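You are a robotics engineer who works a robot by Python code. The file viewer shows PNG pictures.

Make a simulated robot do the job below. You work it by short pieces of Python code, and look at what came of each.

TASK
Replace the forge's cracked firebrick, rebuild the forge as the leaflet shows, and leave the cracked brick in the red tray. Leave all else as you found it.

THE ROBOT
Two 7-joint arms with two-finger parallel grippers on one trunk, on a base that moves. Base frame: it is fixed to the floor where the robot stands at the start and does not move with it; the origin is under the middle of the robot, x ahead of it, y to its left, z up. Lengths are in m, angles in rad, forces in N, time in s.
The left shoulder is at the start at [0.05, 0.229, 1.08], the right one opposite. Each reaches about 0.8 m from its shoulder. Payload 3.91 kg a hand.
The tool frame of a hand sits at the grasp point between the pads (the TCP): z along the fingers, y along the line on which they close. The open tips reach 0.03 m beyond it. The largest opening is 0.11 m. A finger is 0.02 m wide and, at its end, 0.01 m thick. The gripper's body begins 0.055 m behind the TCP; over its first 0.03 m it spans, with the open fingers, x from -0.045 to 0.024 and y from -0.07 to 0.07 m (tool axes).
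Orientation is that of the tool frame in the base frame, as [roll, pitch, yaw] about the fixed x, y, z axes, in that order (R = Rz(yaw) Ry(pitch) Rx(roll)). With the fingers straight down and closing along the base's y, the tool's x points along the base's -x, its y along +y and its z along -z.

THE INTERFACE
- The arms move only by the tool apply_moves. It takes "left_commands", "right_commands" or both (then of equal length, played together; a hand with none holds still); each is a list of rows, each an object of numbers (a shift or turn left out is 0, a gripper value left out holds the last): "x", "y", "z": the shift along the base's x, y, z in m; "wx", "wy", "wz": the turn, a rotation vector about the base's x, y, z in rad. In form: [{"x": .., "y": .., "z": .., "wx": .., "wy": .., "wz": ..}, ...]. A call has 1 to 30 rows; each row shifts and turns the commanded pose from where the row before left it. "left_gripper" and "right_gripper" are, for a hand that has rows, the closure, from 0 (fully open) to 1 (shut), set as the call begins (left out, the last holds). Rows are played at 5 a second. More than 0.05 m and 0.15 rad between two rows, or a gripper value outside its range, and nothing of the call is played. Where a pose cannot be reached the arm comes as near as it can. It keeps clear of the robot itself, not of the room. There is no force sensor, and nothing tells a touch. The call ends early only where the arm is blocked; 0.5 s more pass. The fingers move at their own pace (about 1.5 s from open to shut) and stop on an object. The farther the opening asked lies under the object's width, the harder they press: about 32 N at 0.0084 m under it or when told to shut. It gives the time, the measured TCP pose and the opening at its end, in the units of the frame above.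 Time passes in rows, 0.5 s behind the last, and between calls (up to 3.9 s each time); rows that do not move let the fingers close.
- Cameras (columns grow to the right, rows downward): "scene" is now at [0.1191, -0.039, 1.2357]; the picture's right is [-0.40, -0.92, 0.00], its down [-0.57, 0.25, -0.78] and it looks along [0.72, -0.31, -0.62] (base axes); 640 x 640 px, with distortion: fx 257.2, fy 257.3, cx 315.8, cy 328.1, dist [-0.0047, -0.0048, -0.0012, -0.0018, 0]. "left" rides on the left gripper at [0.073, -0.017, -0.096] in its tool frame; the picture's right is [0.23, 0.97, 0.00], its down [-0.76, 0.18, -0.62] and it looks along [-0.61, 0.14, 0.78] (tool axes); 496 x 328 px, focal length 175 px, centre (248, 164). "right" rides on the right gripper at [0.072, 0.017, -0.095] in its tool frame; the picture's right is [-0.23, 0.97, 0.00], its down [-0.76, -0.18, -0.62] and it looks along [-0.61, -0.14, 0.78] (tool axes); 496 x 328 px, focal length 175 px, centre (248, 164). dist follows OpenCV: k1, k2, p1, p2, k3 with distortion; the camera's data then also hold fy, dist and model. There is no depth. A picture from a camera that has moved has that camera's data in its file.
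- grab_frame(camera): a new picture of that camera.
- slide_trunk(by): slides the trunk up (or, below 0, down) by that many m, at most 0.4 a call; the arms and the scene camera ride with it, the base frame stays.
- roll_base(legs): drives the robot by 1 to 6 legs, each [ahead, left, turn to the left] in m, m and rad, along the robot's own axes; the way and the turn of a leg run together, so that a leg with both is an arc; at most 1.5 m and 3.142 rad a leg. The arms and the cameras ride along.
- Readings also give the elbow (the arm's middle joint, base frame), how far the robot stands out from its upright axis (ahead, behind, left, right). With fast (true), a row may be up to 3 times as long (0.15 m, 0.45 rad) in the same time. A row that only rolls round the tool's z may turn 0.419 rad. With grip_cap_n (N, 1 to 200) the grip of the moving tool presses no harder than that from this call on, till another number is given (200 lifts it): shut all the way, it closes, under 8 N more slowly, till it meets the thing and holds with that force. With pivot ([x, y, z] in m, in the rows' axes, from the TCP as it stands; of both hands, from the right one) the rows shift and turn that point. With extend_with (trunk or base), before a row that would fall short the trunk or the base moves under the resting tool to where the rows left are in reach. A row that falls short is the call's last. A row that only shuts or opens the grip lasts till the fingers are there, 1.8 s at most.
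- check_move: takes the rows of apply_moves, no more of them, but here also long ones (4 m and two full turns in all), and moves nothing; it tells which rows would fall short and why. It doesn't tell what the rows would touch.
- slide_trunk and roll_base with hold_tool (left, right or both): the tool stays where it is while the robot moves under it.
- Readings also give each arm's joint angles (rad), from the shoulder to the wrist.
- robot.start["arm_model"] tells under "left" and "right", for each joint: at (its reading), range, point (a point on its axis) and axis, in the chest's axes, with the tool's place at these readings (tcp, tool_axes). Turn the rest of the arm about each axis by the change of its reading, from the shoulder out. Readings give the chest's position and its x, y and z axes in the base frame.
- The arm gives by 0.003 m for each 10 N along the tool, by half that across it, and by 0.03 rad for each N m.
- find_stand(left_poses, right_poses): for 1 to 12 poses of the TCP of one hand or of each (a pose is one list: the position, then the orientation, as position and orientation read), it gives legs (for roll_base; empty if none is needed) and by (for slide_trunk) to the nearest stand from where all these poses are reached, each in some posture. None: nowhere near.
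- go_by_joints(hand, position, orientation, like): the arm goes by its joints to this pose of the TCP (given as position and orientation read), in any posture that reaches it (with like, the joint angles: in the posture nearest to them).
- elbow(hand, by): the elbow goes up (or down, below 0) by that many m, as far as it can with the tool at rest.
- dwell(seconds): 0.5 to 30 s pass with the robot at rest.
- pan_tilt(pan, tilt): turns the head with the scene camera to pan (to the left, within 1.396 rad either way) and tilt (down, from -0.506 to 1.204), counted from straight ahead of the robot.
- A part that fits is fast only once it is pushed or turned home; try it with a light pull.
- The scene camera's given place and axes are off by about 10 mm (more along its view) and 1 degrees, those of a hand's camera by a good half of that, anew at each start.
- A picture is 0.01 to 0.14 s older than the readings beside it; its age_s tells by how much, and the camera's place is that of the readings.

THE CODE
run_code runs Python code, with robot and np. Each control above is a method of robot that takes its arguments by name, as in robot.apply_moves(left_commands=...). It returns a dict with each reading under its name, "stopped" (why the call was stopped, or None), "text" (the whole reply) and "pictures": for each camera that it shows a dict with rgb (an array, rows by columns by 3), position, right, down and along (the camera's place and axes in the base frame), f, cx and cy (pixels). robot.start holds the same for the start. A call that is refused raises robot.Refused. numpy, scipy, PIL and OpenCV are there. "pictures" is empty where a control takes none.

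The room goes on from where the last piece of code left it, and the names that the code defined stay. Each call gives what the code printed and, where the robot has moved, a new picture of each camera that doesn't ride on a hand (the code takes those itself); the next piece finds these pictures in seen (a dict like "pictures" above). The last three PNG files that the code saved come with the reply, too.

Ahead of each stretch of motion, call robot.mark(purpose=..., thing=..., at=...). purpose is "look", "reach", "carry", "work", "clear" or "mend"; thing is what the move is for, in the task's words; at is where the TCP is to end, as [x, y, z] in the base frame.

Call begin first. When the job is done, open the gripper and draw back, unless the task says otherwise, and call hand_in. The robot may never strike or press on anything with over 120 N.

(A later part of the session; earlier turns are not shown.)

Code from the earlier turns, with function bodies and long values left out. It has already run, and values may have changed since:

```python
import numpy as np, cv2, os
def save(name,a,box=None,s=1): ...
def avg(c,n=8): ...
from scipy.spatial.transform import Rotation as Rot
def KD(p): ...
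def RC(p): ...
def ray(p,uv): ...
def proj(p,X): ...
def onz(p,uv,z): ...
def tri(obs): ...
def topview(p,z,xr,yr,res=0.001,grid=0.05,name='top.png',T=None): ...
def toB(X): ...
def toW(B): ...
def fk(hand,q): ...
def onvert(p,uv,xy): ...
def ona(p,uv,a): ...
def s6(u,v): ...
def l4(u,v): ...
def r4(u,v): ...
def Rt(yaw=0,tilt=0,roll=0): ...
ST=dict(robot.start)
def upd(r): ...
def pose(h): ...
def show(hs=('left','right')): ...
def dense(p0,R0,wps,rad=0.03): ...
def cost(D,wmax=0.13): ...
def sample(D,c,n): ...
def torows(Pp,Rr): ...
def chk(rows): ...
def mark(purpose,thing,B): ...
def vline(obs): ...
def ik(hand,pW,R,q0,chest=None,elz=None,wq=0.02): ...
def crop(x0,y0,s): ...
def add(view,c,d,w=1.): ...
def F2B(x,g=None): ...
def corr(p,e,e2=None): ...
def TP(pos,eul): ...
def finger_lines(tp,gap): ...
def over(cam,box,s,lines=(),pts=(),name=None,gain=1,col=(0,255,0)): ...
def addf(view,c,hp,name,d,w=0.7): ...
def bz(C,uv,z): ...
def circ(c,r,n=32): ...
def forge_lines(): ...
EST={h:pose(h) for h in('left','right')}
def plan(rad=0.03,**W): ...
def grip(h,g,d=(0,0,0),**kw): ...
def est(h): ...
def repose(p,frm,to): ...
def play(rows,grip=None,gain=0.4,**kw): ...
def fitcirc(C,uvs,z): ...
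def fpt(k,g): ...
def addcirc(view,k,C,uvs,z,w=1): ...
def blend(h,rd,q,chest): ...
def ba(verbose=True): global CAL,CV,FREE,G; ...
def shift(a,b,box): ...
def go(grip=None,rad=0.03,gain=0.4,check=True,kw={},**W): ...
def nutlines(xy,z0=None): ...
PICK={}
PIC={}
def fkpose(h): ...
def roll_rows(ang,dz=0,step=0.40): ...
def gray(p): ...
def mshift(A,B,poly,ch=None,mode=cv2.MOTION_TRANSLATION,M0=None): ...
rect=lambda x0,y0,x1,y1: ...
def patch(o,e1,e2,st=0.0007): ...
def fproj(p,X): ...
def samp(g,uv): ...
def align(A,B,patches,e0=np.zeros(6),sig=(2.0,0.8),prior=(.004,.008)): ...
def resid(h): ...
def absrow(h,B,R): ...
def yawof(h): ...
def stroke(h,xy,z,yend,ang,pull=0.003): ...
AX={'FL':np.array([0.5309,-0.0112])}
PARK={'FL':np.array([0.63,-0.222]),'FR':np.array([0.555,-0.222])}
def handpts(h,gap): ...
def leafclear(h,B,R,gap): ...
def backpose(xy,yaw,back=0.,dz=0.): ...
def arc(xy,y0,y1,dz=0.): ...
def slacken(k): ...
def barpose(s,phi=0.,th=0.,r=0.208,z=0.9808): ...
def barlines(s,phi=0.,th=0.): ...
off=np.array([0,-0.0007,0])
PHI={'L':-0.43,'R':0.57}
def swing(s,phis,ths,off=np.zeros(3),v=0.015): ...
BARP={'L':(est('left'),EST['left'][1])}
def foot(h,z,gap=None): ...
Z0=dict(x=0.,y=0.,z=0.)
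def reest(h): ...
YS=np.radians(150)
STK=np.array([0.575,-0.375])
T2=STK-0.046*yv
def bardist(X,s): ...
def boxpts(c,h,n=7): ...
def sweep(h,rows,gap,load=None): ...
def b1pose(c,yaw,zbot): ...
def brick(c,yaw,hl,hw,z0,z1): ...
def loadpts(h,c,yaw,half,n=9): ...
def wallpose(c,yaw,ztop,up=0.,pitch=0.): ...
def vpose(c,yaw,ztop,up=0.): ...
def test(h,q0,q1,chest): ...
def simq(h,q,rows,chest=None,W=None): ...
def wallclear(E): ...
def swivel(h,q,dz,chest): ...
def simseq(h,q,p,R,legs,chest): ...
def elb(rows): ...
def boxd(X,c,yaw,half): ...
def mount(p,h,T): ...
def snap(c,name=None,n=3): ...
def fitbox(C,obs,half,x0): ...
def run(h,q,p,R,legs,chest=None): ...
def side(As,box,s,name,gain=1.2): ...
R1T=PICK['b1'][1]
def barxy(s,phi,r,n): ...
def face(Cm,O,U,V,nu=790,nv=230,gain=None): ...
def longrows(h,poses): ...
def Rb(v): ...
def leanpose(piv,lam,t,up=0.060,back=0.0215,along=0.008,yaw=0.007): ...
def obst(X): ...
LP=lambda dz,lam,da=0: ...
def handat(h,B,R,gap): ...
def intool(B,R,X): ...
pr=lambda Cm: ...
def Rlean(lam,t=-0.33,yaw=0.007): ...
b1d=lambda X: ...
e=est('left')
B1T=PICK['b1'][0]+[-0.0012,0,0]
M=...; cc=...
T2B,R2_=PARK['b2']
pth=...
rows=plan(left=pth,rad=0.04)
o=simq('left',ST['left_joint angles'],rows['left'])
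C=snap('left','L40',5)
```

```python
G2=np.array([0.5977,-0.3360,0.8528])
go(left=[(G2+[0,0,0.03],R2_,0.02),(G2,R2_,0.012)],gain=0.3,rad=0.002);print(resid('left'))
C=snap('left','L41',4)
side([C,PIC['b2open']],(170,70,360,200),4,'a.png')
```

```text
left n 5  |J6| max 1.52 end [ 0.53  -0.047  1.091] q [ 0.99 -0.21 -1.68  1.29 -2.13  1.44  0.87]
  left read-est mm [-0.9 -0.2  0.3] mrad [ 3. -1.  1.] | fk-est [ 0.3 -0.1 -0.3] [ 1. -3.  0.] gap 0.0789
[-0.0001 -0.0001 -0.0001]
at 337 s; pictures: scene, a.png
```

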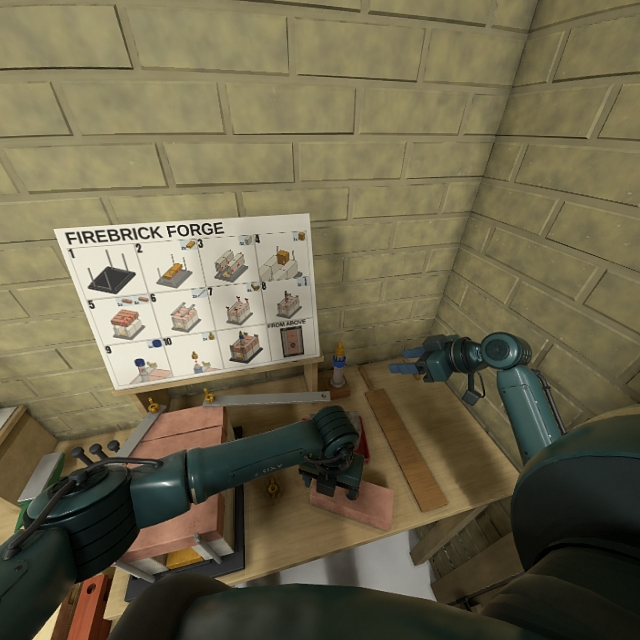

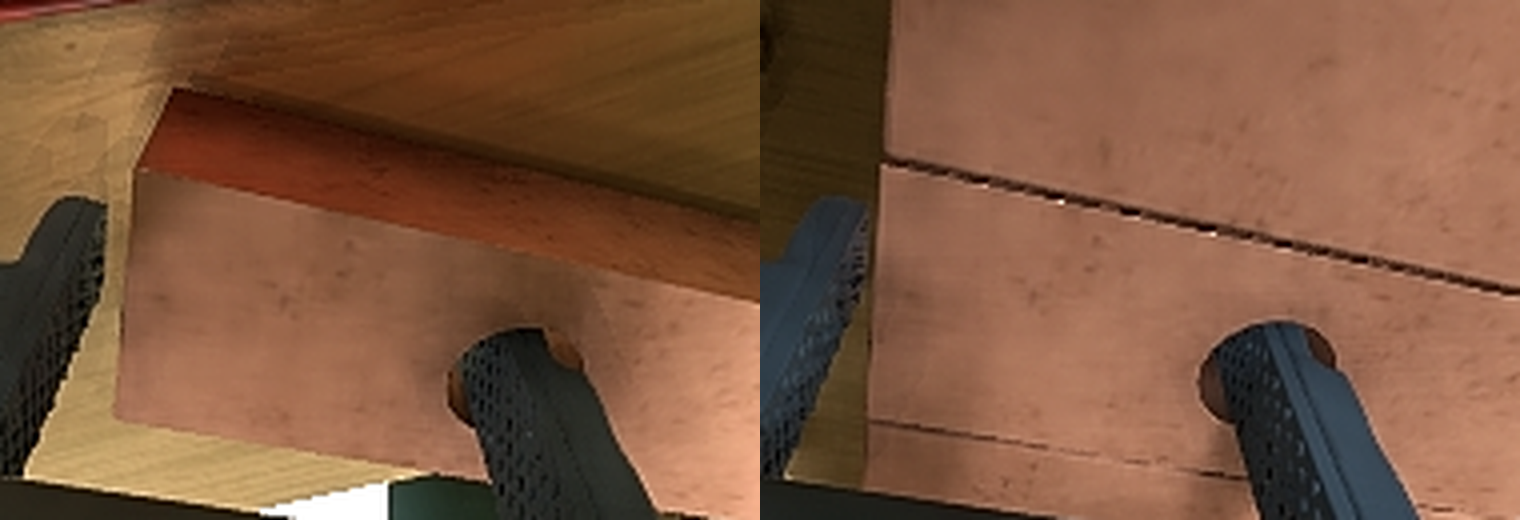

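```python
grip('left',0,d=(-0.0006,0.0003,0),gain=0.3)
C=snap('left','L42',4);PIC['b2regrip']=C
side([C,PIC['b2grip']],(170,70,360,200),4,'a.png')
e=est('left')
LOAD2=loadpts('left',np.array([*STK,0.8215]),1.047,[0.079,0.0285,0.0225],n=13)
B2T=np.array([0.6238,-0.1107,0.9583]);R2T=Rt(0.006,0)
pth=[(e+[0,0,0.03],R2_,0.015),(e+[0,0,0.15],R2_,0.03),(np.array([0.607,-0.315,1.055]),Rt(2.2,0),0.03),(np.array([0.63,-0.22,1.06]),Rt(1.1,0),0.03),(B2T+[0,0,0.095],Rt(0.1,0),0.03),(B2T+[0,0,0.052],R2T,0.015)]
rows=plan(left=pth,rad=0.03);elb(rows);print(chk(rows),len(rows['left']))
X=sweep('left',rows['left'],0.065,LOAD2);print(obst(X),'b1',boxd(X,np.array([0.566,-0.0645,0.927]),0.007,[0.0285,0.079,0.0225]),'amin',X[:,0].min())
n=len(X)//len(rows['left'])
print([ (round(obst(X[i*n:(i+1)*n])['rodFR'],3),round(obst(X[i*n:(i+1)*n])['barR'],3)) for i in range(len(rows['left']))])
```

```text
left read-est mm [-0.6 -0.3  0.2] mrad [1. 0. 2.] | fk-est [ 1.1  0.5 -0.6] [ 1. -2.  5.] gap 0.0656
left n 30  |J6| max 1.78 end [0.518 0.171 1.191] q [ 1.32  0.5  -1.49  1.96 -1.78  1.61 -1.86]
every row is in reach 30
{'burner': 0.1482, 'cracked': 0.0359, 'barR': 0.0212, 'barL': 0.0168, 'leaf': 0.0983, 'rodFR': 0.0389, 'rodFL': 0.0445, 'roof': 0.0073, 'wallR': 0.0516, 'wallL': 0.0516, 'b2': 0.0, 'zmin': 0.8002} b1 0.007123735523899573 amin 0.48650948605130456
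[(0.157, 0.021), (0.157, 0.021), (0.157, 0.021), (0.158, 0.031), (0.159, 0.056), (0.165, 0.084), (0.174, 0.086), (0.172, 0.084), (0.171, 0.083), (0.169, 0.084), (0.168, 0.086), (0.162, 0.087), (0.151, 0.088), (0.135, 0.089), (0.116, 0.09), (0.094, 0.092), (0.071, 0.093), (0.052, 0.091), (0.041, 0.089), (0.04, 0.089), (0.04, 0.09), (0.039, 0.091), (0.04, 0.093), (0.048, 0.096), (0.057, 0.1), (0.064, 0.104), (0.064, 0.106), (0.06, 0.105), (0.059, 0.104), (0.059, 0.104)]
at 338 s; pictures: scene, a.png
```

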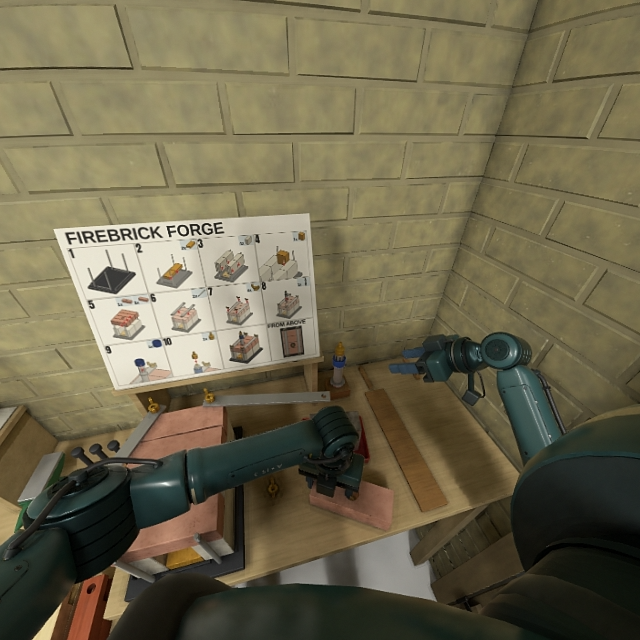

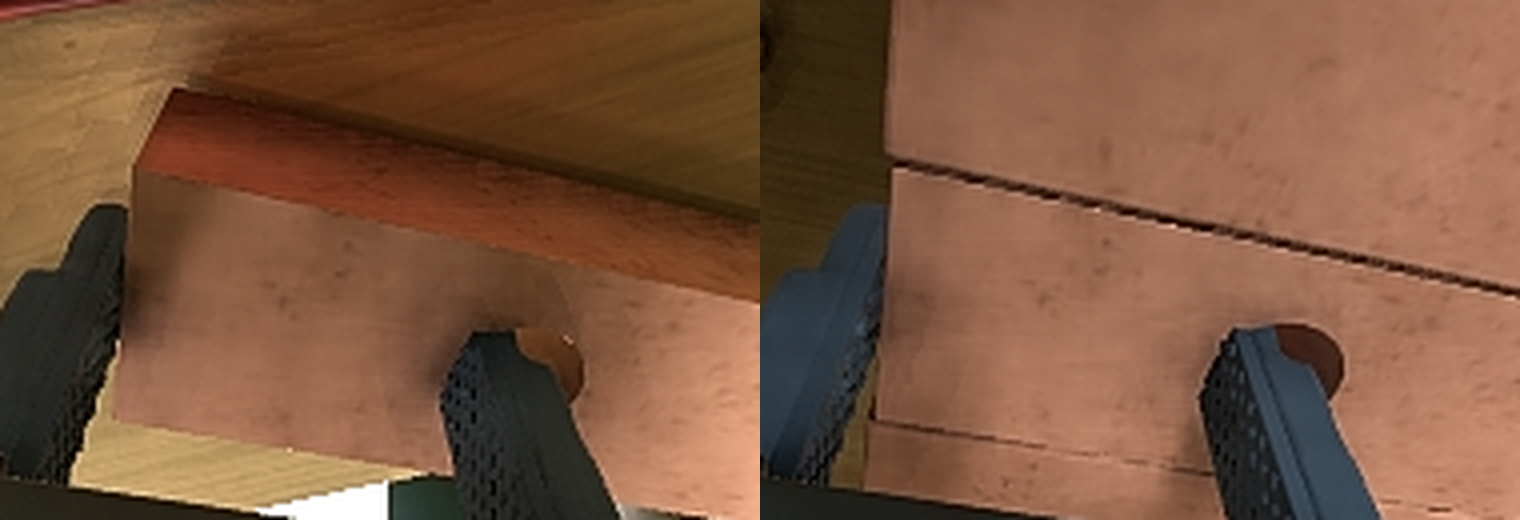

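```python
mark('carry','roof brick with the burner hole',B2T)
go(left=[(e+[0,0,0.02],R2_,0.012)],gain=0.3)
C=snap('left','L43',4)
for nm,rc in (('near',rect(200,100,275,170)),('hole',rect(300,140,330,185)),('far',rect(335,135,410,200))):
    try: M,cc=mshift(PIC['b2regrip'],C,rc);print(nm,M[:,2].round(2),round(cc,3))
    except Exception: print(nm,'fail')
side([C,PIC['b2regrip']],(170,70,440,220),2.9,'a.png')
```

```text
left n 4  |J6| max 1.48 end [ 0.536 -0.043  1.099] q [ 1.02 -0.2  -1.66  1.34 -2.11  1.48  0.9 ]
  left read-est mm [-0.6  1.4 -0.4] mrad [ 1.  5. -0.] | fk-est [ 0.2  0.4 -0.5] [1. 3. 2.] gap 0.0656
near [-0.22  0.01] 0.87
hole [ 0.11 -0.37] 0.947
far [-0.18 -0.13] 0.929
at 340 s; pictures: scene, a.png
```

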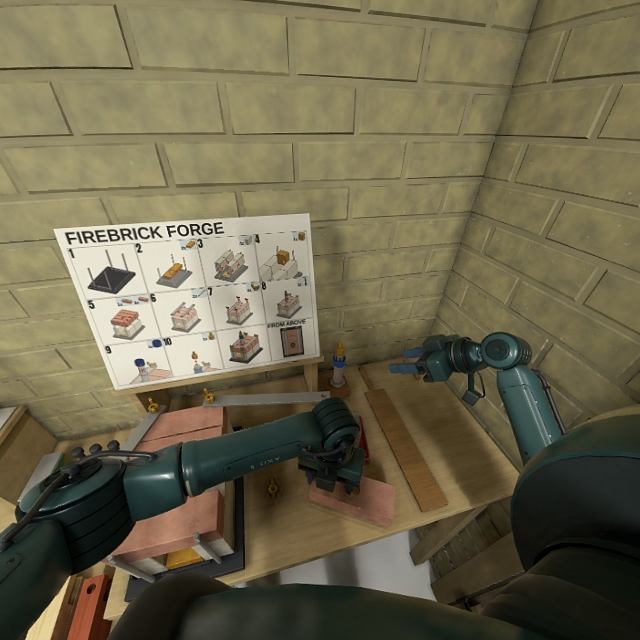

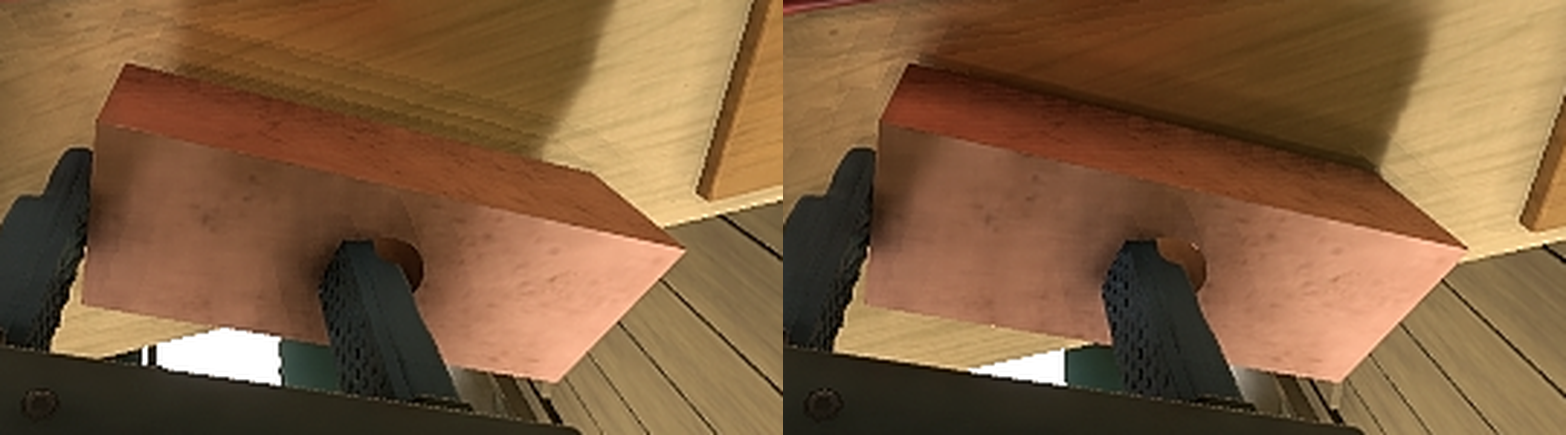

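```python
go(left=pth[1:],rad=0.03,gain=0.5)
C=snap('left','L44',5)
over(C,(150,20,450,230),4,name='a.png',gain=1.2)
print(est('left'),resid('left'))
S=snap('scene',None,4);over(S,(60,400,260,600),5,name='b.png',gain=1.3)
```

```text
left n 28  |J6| max 1.78 end [0.518 0.171 1.191] q [ 1.33  0.5  -1.49  1.97 -1.79  1.61 -1.86]
  left read-est mm [ 0.6  0.2 -0.1] mrad [8. 5. 2.] | fk-est [ 0.2 -0.1 -0. ] [7. 4. 4.] gap 0.0656
[ 0.624  -0.1107  1.0103] [ 0.0002  0.     -0.    ]
at 346 s; pictures: scene, a.png, b.png
```

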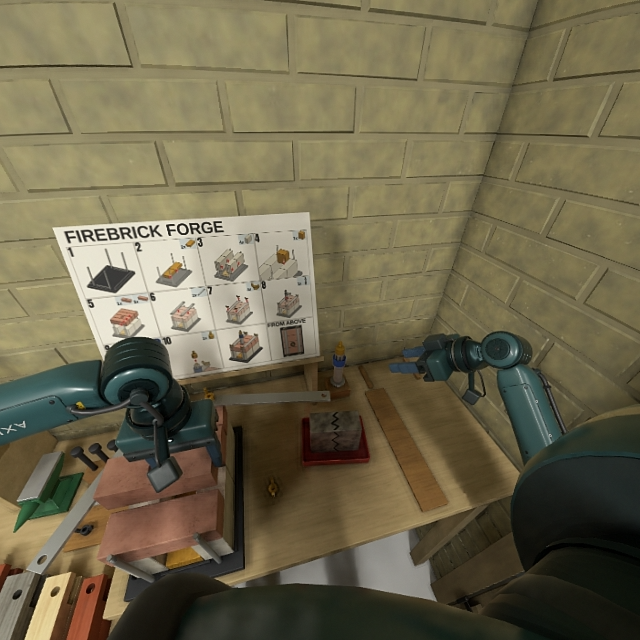

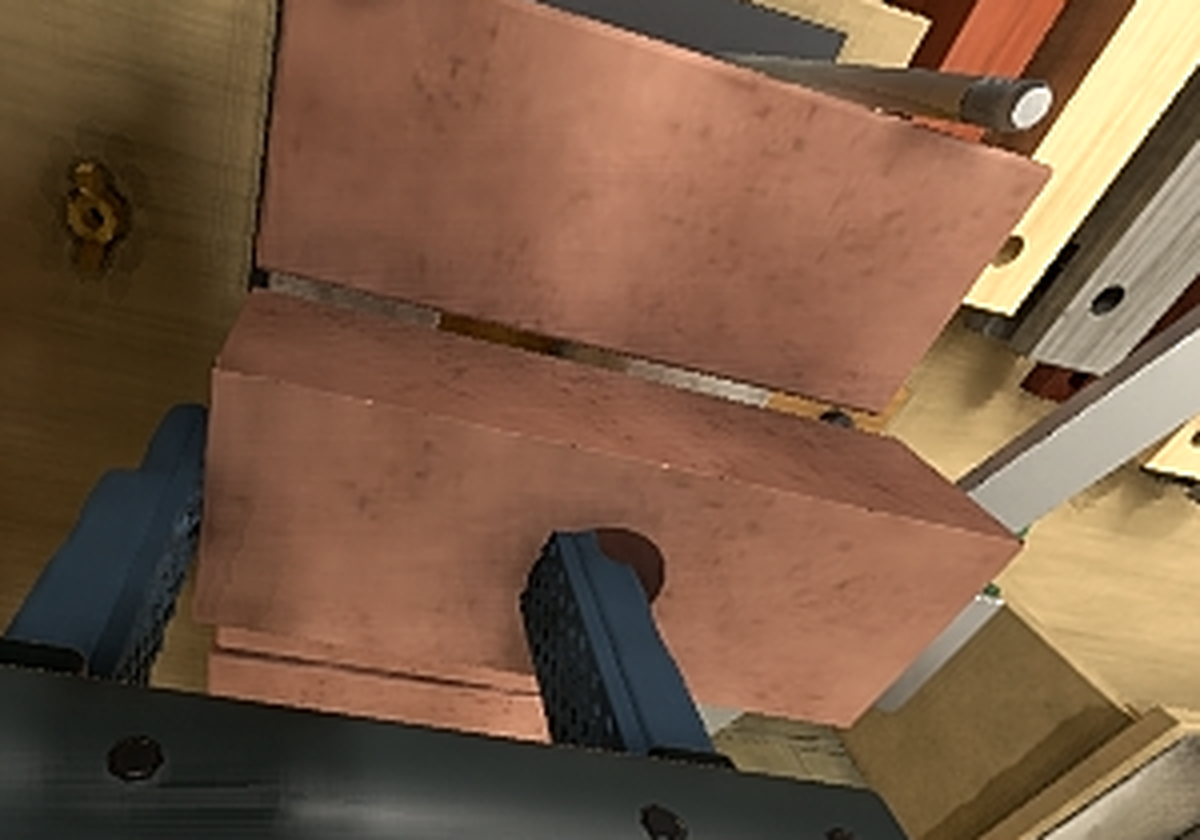

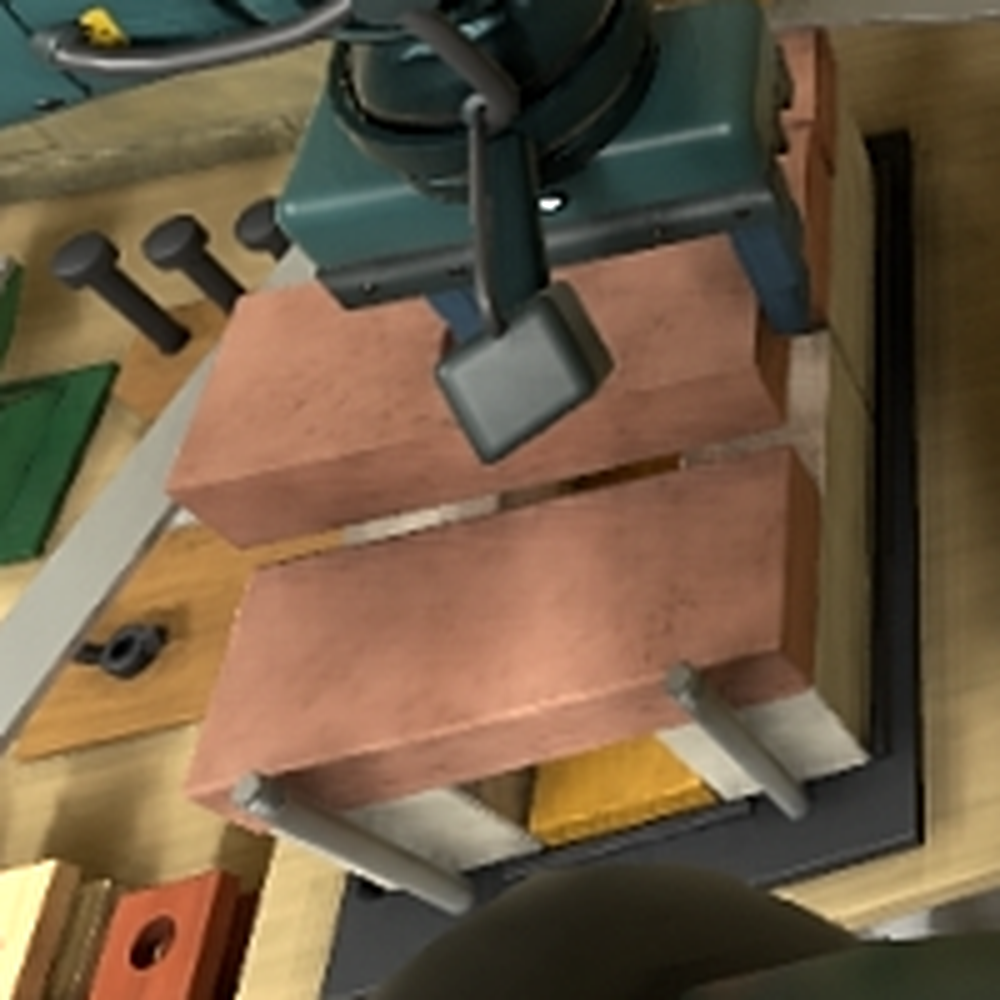

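```python
f=crop(150,20,4)
over(C,(195,70,275,125),13,name='a.png',gain=1.3)
over(C,(335,105,415,160),13,name='b.png',gain=1.3)
obs=[(f(255,290),(-1,-1,-1)),(f(893,437),(-1,1,-1)),(f(215,367),(-1,-1,1)),(f(1023,543),(-1,1,1)),(f(195,618),(1,-1,1)),(f(850,727),(1,1,1))]
x,res=fitbox(C,obs,np.array([0.0285,0.0785,0.0225]),[0.624,-0.066,0.98,0,0,0]);print(x.round(4),res)
Rx=Rot.from_rotvec(x[3:]);print('foot',(Rx.apply([[-0.0285,-0.0785,-0.0225],[-0.0285,0.0785,-0.0225],[0.0285,-0.0785,-0.0225],[0.0285,0.0785,-0.0225]])+x[:3]).round(4))
print('b1 rear',[bz(C,f(*u),0.948).round(4) for u in [(257,265),(880,415)]],'b1 front left',bz(C,f(1050,168),0.948).round(4))
print('joint 3/4',[bz(C,f(*u),0.9493).round(4) for u in [(215,648),(530,692)]])
```

```text
[ 0.6257 -0.0644  0.9763  0.0176 -0.0135  0.0115] [ 0.4 -0.   0.2  0.  -0.2 -0.1  0.2 -0.6  0.1  0.4 -0.7  0.4]
foot [[ 0.5985 -0.1429  0.952 ]
 [ 0.5966  0.0141  0.9548]
 [ 0.6555 -0.1422  0.9528]
 [ 0.6536  0.0148  0.9555]]
b1 rear [array([ 0.5945, -0.1438,  0.948 ]), array([0.5942, 0.0127, 0.948 ])] b1 front left [0.5388 0.011  0.948 ]
joint 3/4 [array([ 0.7121, -0.1433,  0.9493]), array([ 0.7094, -0.0381,  0.9493])]
at 346 s; pictures: a.png, b.png
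```

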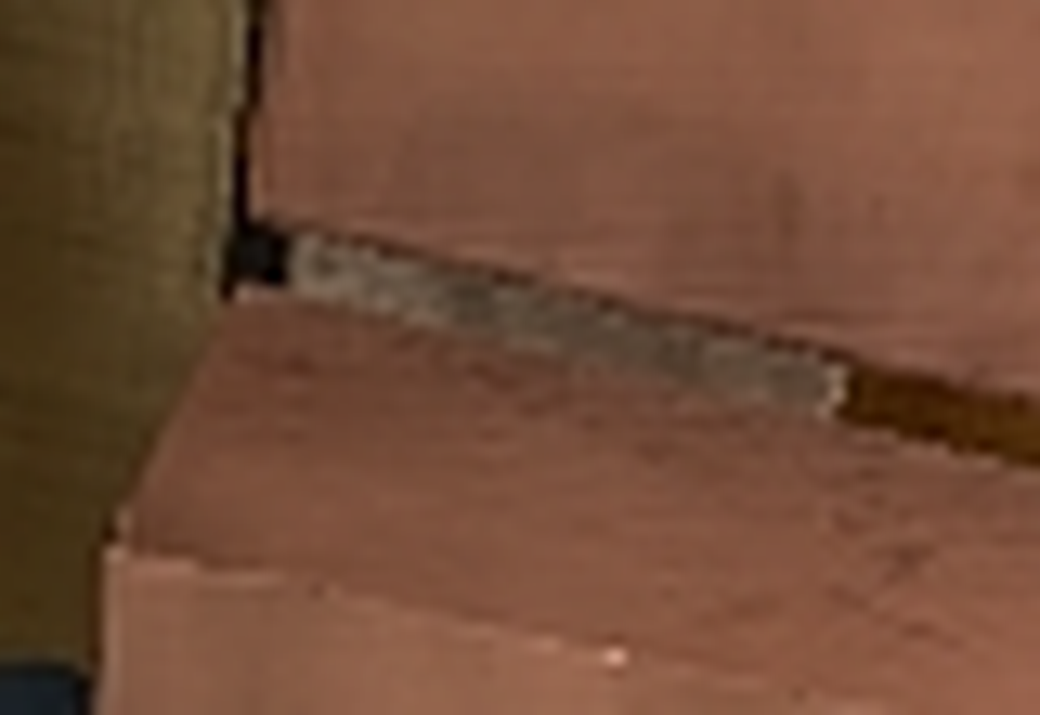

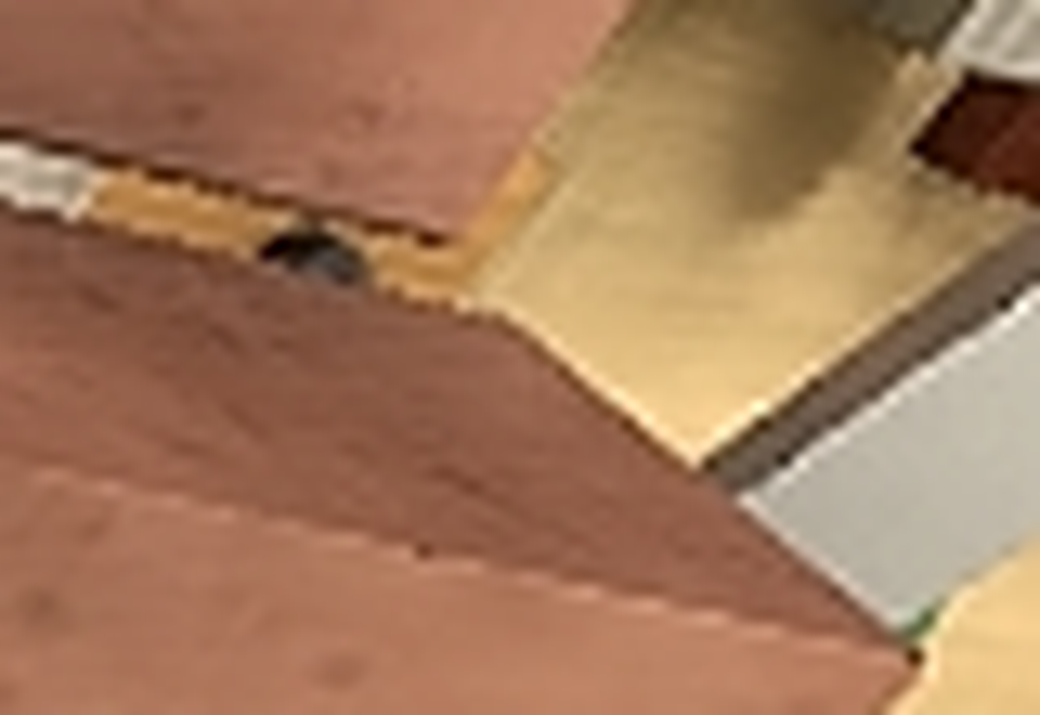

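```python
B2T=np.array([0.6227,-0.1112,0.9583]);R2T=Rt(0.005,0)
go(left=[(B2T+[0,0,0.0465],R2T,0.005)],gain=0.3)
C=snap('left','L45',6)
over(C,(195,70,275,125),13,name='a.png',gain=1.3)
over(C,(335,105,415,160),13,name='b.png',gain=1.3)
print(est('left'),resid('left'))
over(C,(185,150,295,210),9,name='c.png',gain=1.3)
```

```text
left n 3  |J6| max 1.57 end [0.521 0.171 1.204] q [ 1.38  0.5  -1.56  1.96 -1.76  1.56 -1.84]
  left read-est mm [-1.2 -1.7  0.4] mrad [-1. -0. -6.] | fk-est [-0.7 -1.  -0.2] [ 1.  0. -4.] gap 0.0656
[ 0.6224 -0.1116  1.0048] [-0.0006 -0.0009  0.    ]
at 346 s; pictures: scene, a.png, b.png, c.png
```

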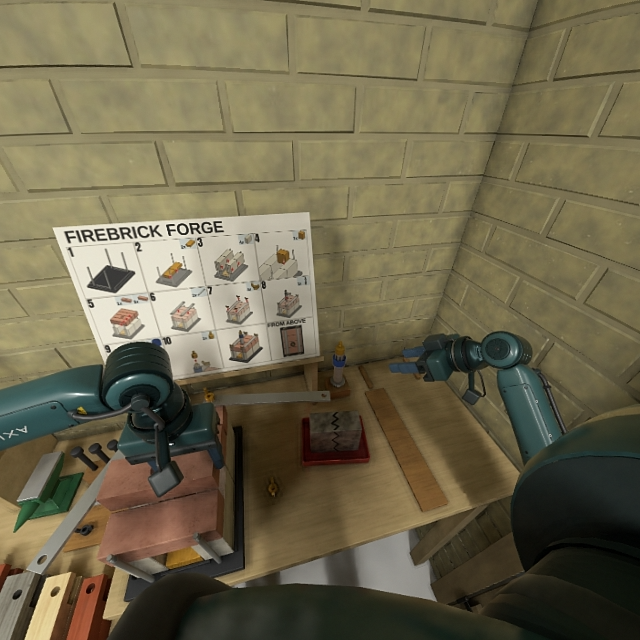

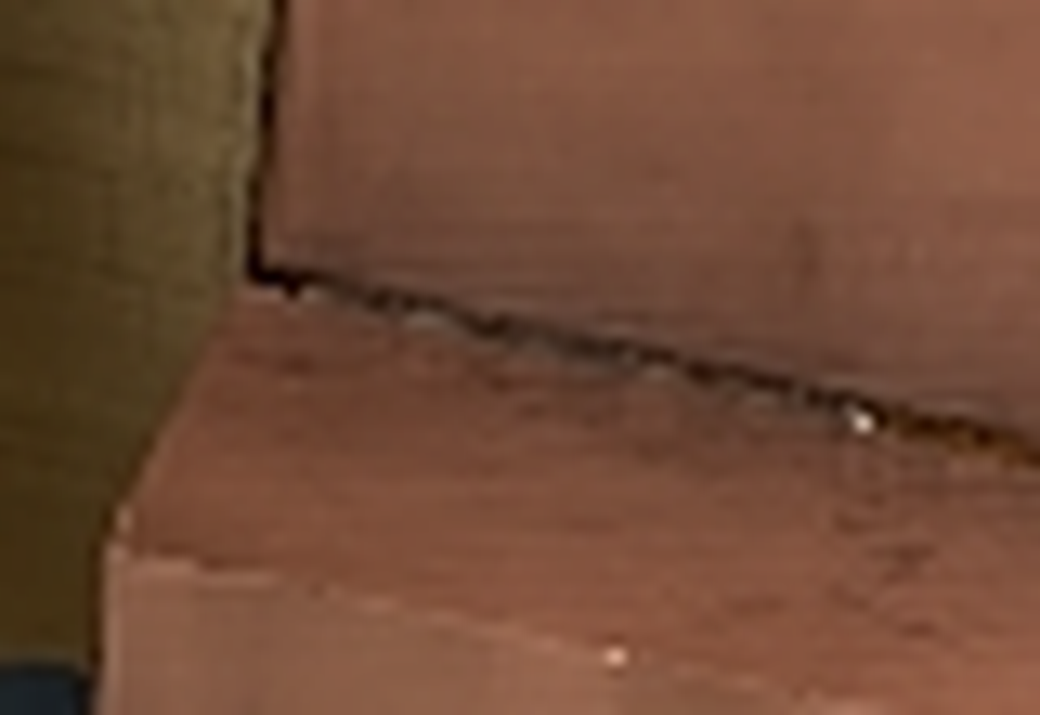

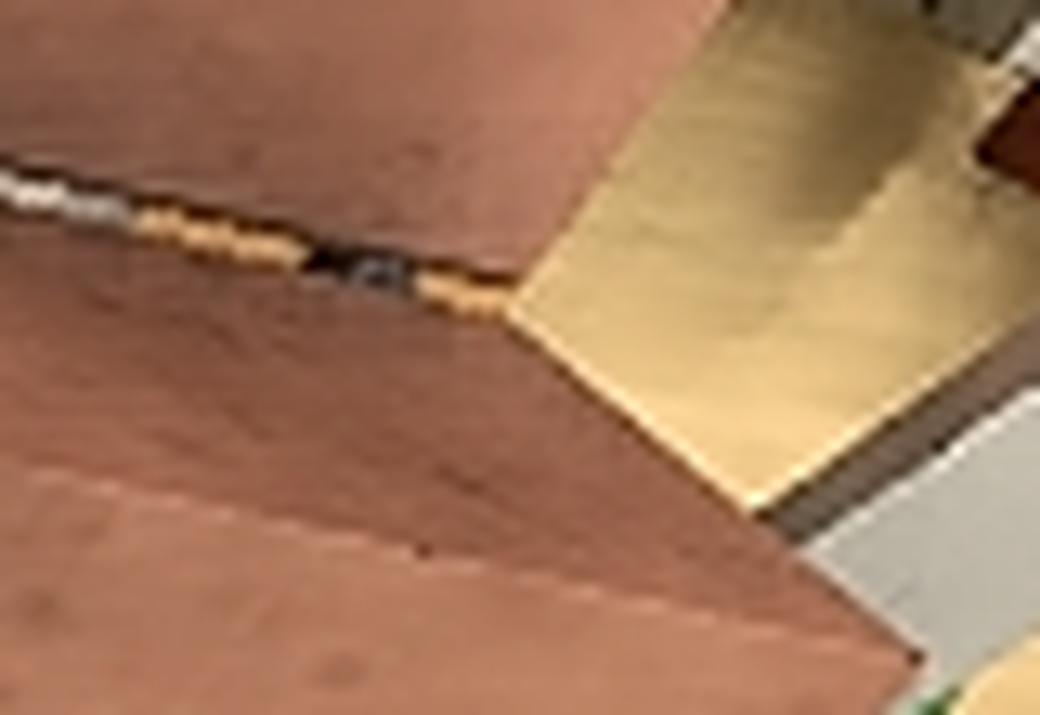

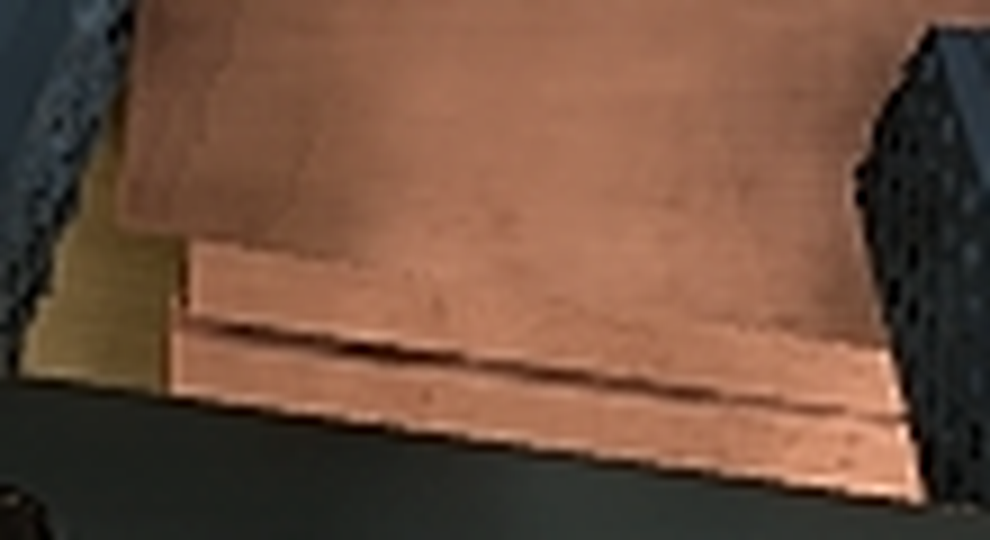

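```python
e=est('left');Rn=Rb([0,0,0.004])*EST['left'][1]
B2T=np.array([e[0]+0.0004,e[1]+0.0009,0.9583])
go(left=[(B2T+[0,0,0.0455],Rn,0.002),(B2T+[0,0,0.036],Rn,0.004)],gain=0,rad=0.0005)
print(resid('left'))
C2=snap('left','L46',5)
for nm,rc in (('near',rect(205,118,275,165)),('far',rect(335,150,380,195))):
    try: M,cc=mshift(C,C2,rc);print(nm,M[:,2].round(2),round(cc,3))
    except Exception: print(nm,'fail')
over(C2,(150,20,450,230),4,name='a.png',gain=1.2)
```

```text
left n 5  |J6| max 1.56 end [0.52  0.171 1.199] q [ 1.36  0.5  -1.58  1.96 -1.78  1.54 -1.85]
  left read-est mm [-0.4  0.3 -0.3] mrad [-7. -0.  1.] | fk-est [-0.5 -0.6 -0.1] [-5.  1.  1.] gap 0.0656
[-0.0004 -0.0002 -0.0002]
near [-0.03 -0.14] 0.973
far [-0.9  -0.61] 0.716
at 348 s; pictures: scene, a.png
```

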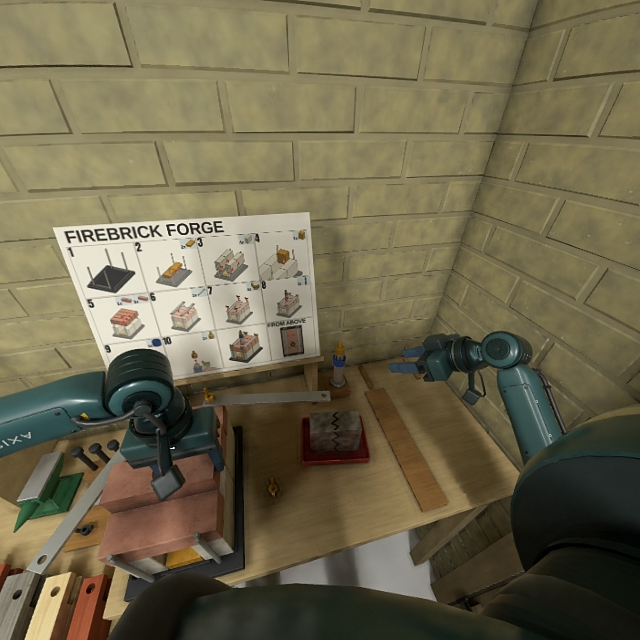

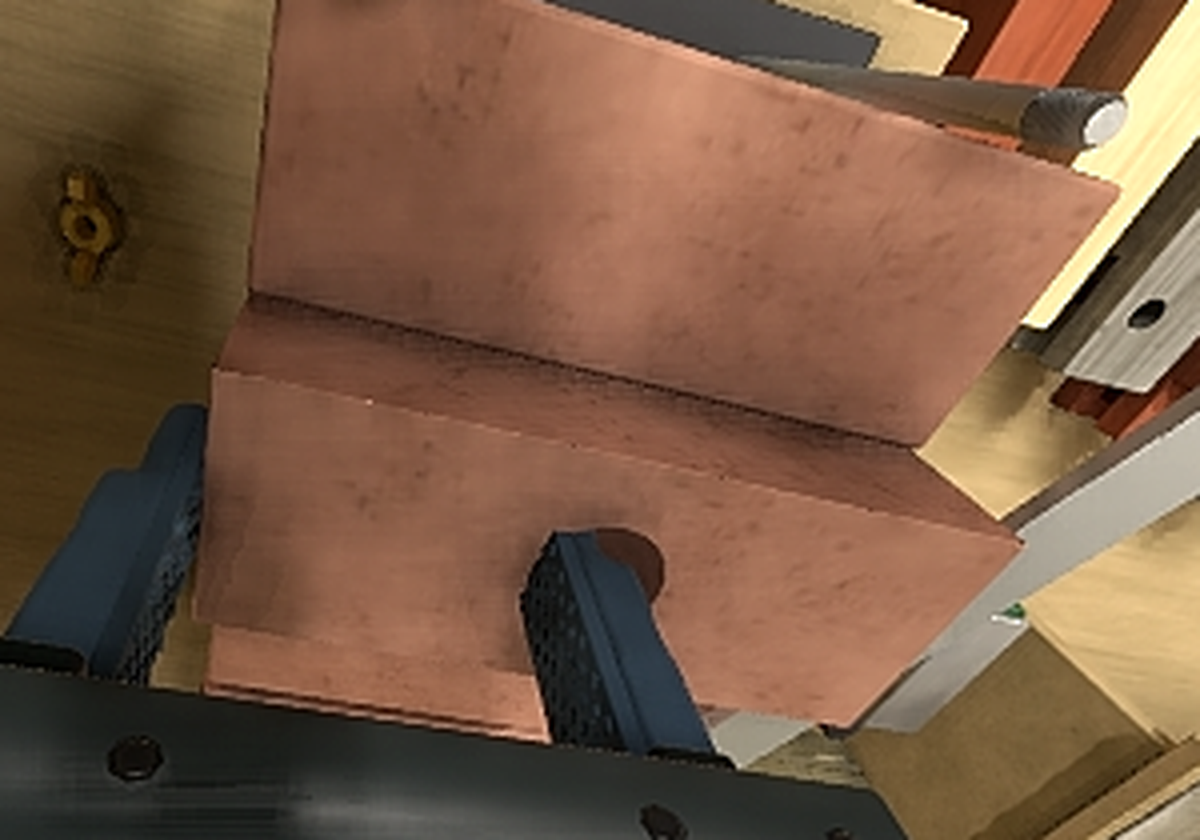

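```python
go(left=[(B2T+[0.0002,0.0003,-0.0012],Rn,0.008)],gain=0);print(resid('left'))
C=snap('left','L47',5)
side([C,PIC['b2grip']],(170,40,470,220),2.6,'a.png')
```

```text
left n 7  |J6| max 1.53 end [0.516 0.169 1.181] q [ 1.3   0.5  -1.63  1.92 -1.86  1.48 -1.86]
  left read-est mm [-0.4 -0.2  1.8] mrad [ 1. -1.  1.] | fk-est [-1.  -0.9  1.2] [-0.  4.  0.] gap 0.0656
[-0.0008 -0.0006  0.0014]
at 349 s; pictures: scene, a.png
```

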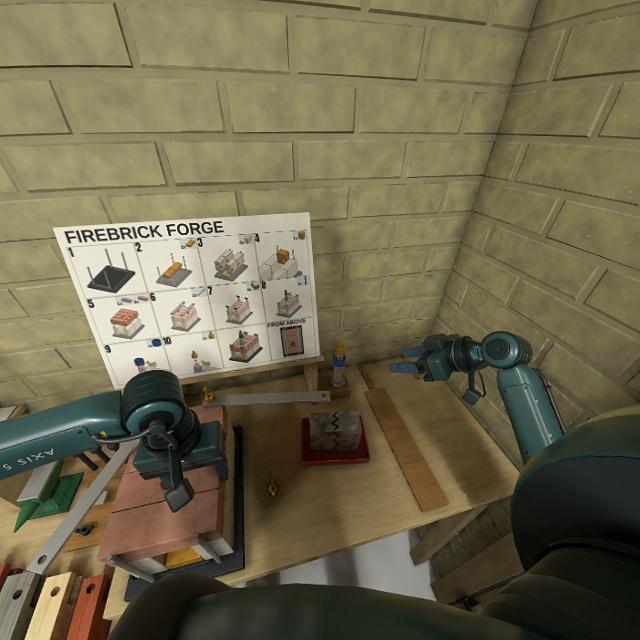

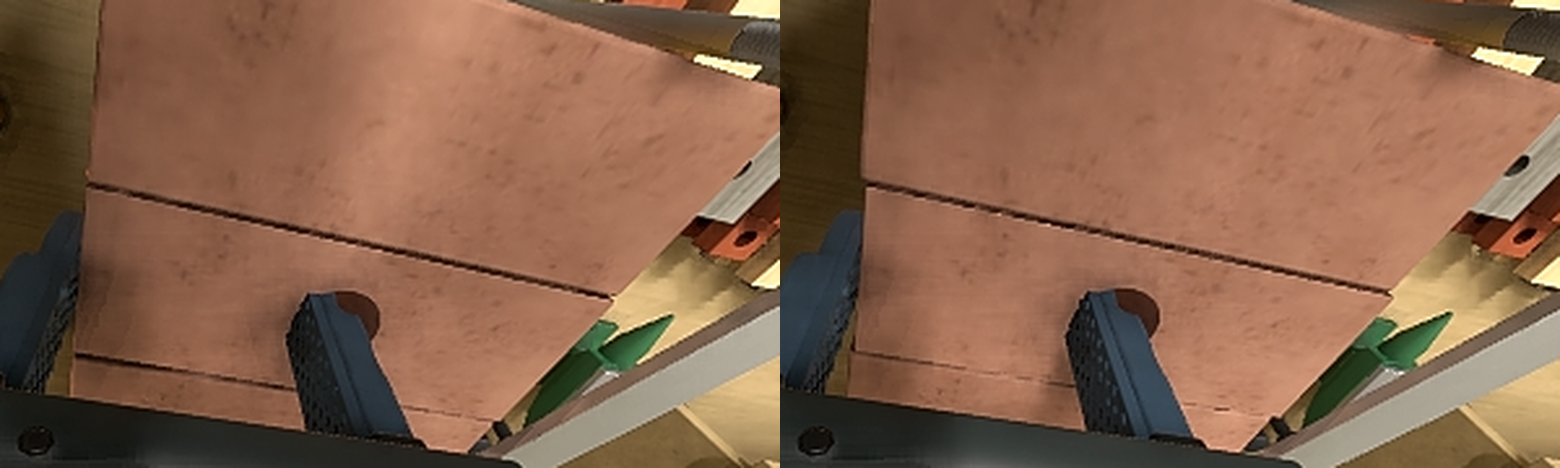

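```python
mark('clear','roof brick with the burner hole',est('left')+[0,0,0.05])
grip('left',0.079,d=(0,0,0.001),gain=0.3)
go(left=[(est('left')+[0,0,0.042],None,0.02)],gain=0.3)
C=snap('left','L48',4);PIC['roofdone']=C
over(C,(150,20,470,230),3.6,name='b.png',gain=1.2,lines=[circ([0.6235,-0.0648,0.9493],0.014)])
BL_,RL_=BARP['L']
mark('reach','left clamp bar',BL_)
go(left=[(np.array([0.60,-0.02,1.03]),Rt(-0.2,0)),(BL_+[0,0,0.035],RL_),(BL_,RL_,0.015)],grip=dict(left=0.042),gain=0.5,rad=0.02)
C=snap('left','L49',4)
side([C,PIC['barLout']],(170,20,340,220),4,'a.png');print(est('left'),BL_)
```

```text
left read-est mm [-0.5 -0.3  0.7] mrad [ 1. -1.  1.] | fk-est [-1.  -0.9  0.1] [-0.  4.  0.] gap 0.0793
left n 4  |J6| max 1.55 end [0.52  0.171 1.202] q [ 1.37  0.51 -1.57  1.96 -1.77  1.55 -1.85]
  left read-est mm [-0.6 -0.1 -0.3] mrad [ 1. -1.  1.] | fk-est [-0.5 -0.2  0.2] [-2.  0.  0.] gap 0.0793
left n 9  |J6| max 1.56 end [0.373 0.285 1.221] q [ 1.33  1.11 -1.6   2.12 -1.79  1.42 -2.72]
  left read-est mm [-0.7 -0.2  0.1] mrad [-6.  1. -4.] | fk-est [-1.5 -0.5  0.9] [-5.  2. -5.] gap 0.0422
[0.5831 0.0749 0.9805] [0.5837 0.0751 0.9802]
at 354 s; pictures: scene, b.png, a.png
```

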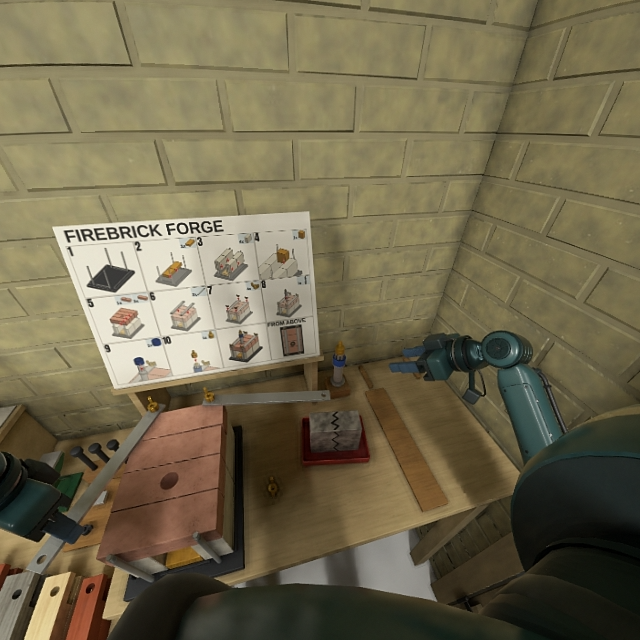

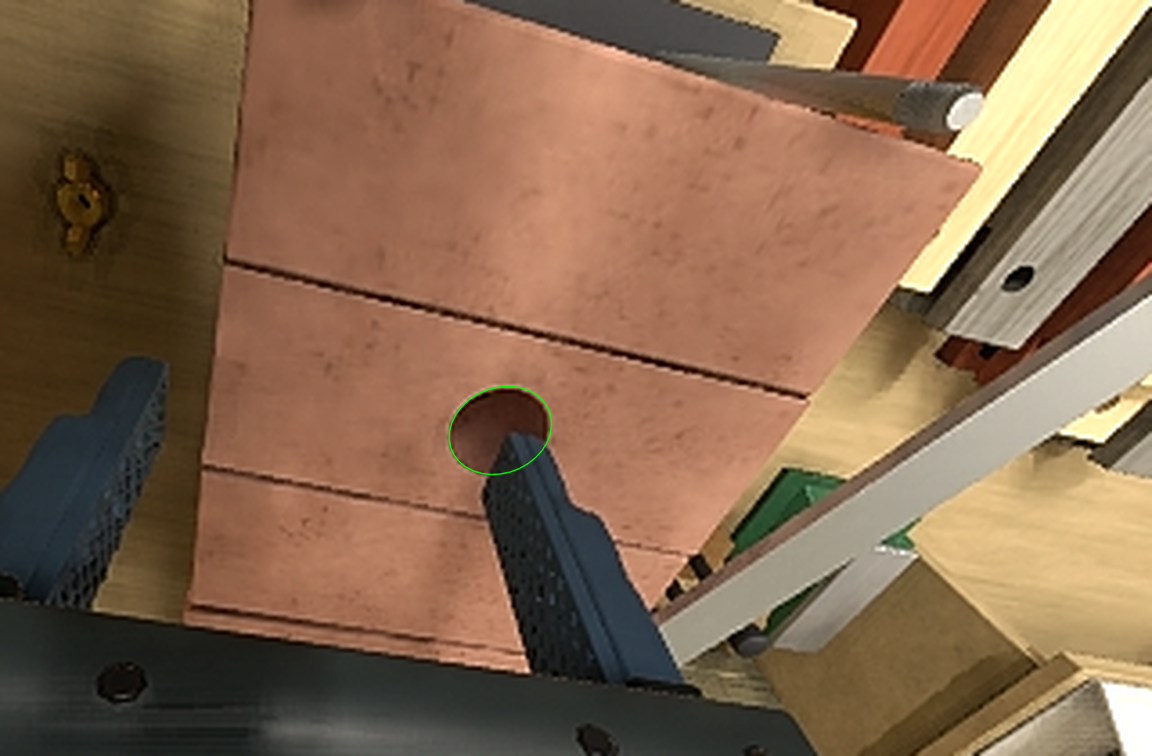

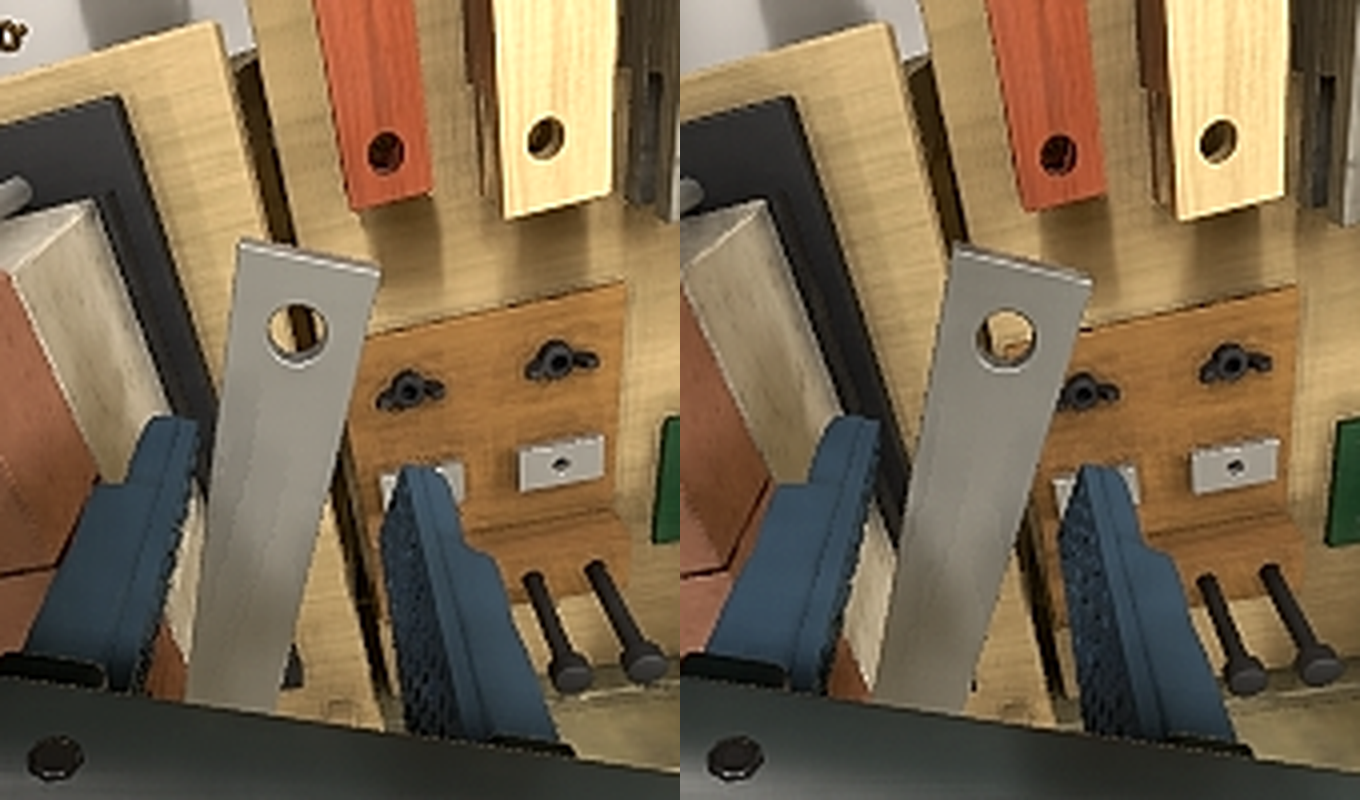

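```python
over(C,(155,15,195,45),24,name='b.png')
f=crop(170,20,4)
h_=bz(C,f(297,332),0.9553);d=h_[:2]-AX['BL'];d0=AX['FL']-AX['BL'];ph=np.arctan2(-d[1],-d[0])-np.arctan2(-d0[1],-d0[0]);print(h_,ph,np.linalg.norm(d),np.linalg.norm(d0))
PHI['L']=float(ph)
mark('work','left clamp bar',barpose('L',0,0,z=0.9802)[0])
Bn,Rn=swing('L',[ph],[0],np.zeros(3))[0][:2]
play({'left':[absrow('left',Bn,Rn)]},grip={'left':0},gain=0.3)
go(left=swing('L',[-0.36,-0.28,-0.2,-0.12,-0.05,0.0],[0.015,0.045,0.072,0.078,0.078,0.078],off),gain=0.3,rad=0.004)
C=snap('left','L50',5)
over(C,(205,55,295,135),11,name='a.png',gain=1.2,lines=[circ([*AX['FL'],0.9645],0.004)]+barlines('L',0,0.078))
print(est('left'),resid('left'))
```

```text
[0.5494 0.0826 0.9553] -0.3972321968013727 0.24217490541201053 0.24240404287057588
  left read-est mm [0.3 1.8 0.4] mrad [ 0. -3. -1.] | fk-est [0.  0.  1.1] [ 1. -3. -2.] gap 0.0247
left n 8  |J6| max 1.54 end [0.439 0.251 1.211] q [ 1.35  0.87 -1.58  2.17 -1.72  1.54 -2.  ]
  left read-est mm [ 0.6 -0.1 -0.7] mrad [-1.  1.  7.] | fk-est [0.8 0.1 0.6] [-0.  1.  8.] gap 0.0247
[ 0.5685 -0.0117  0.9959] [ 0.0005 -0.      0.    ]
at 356 s; pictures: scene, b.png, a.png
```

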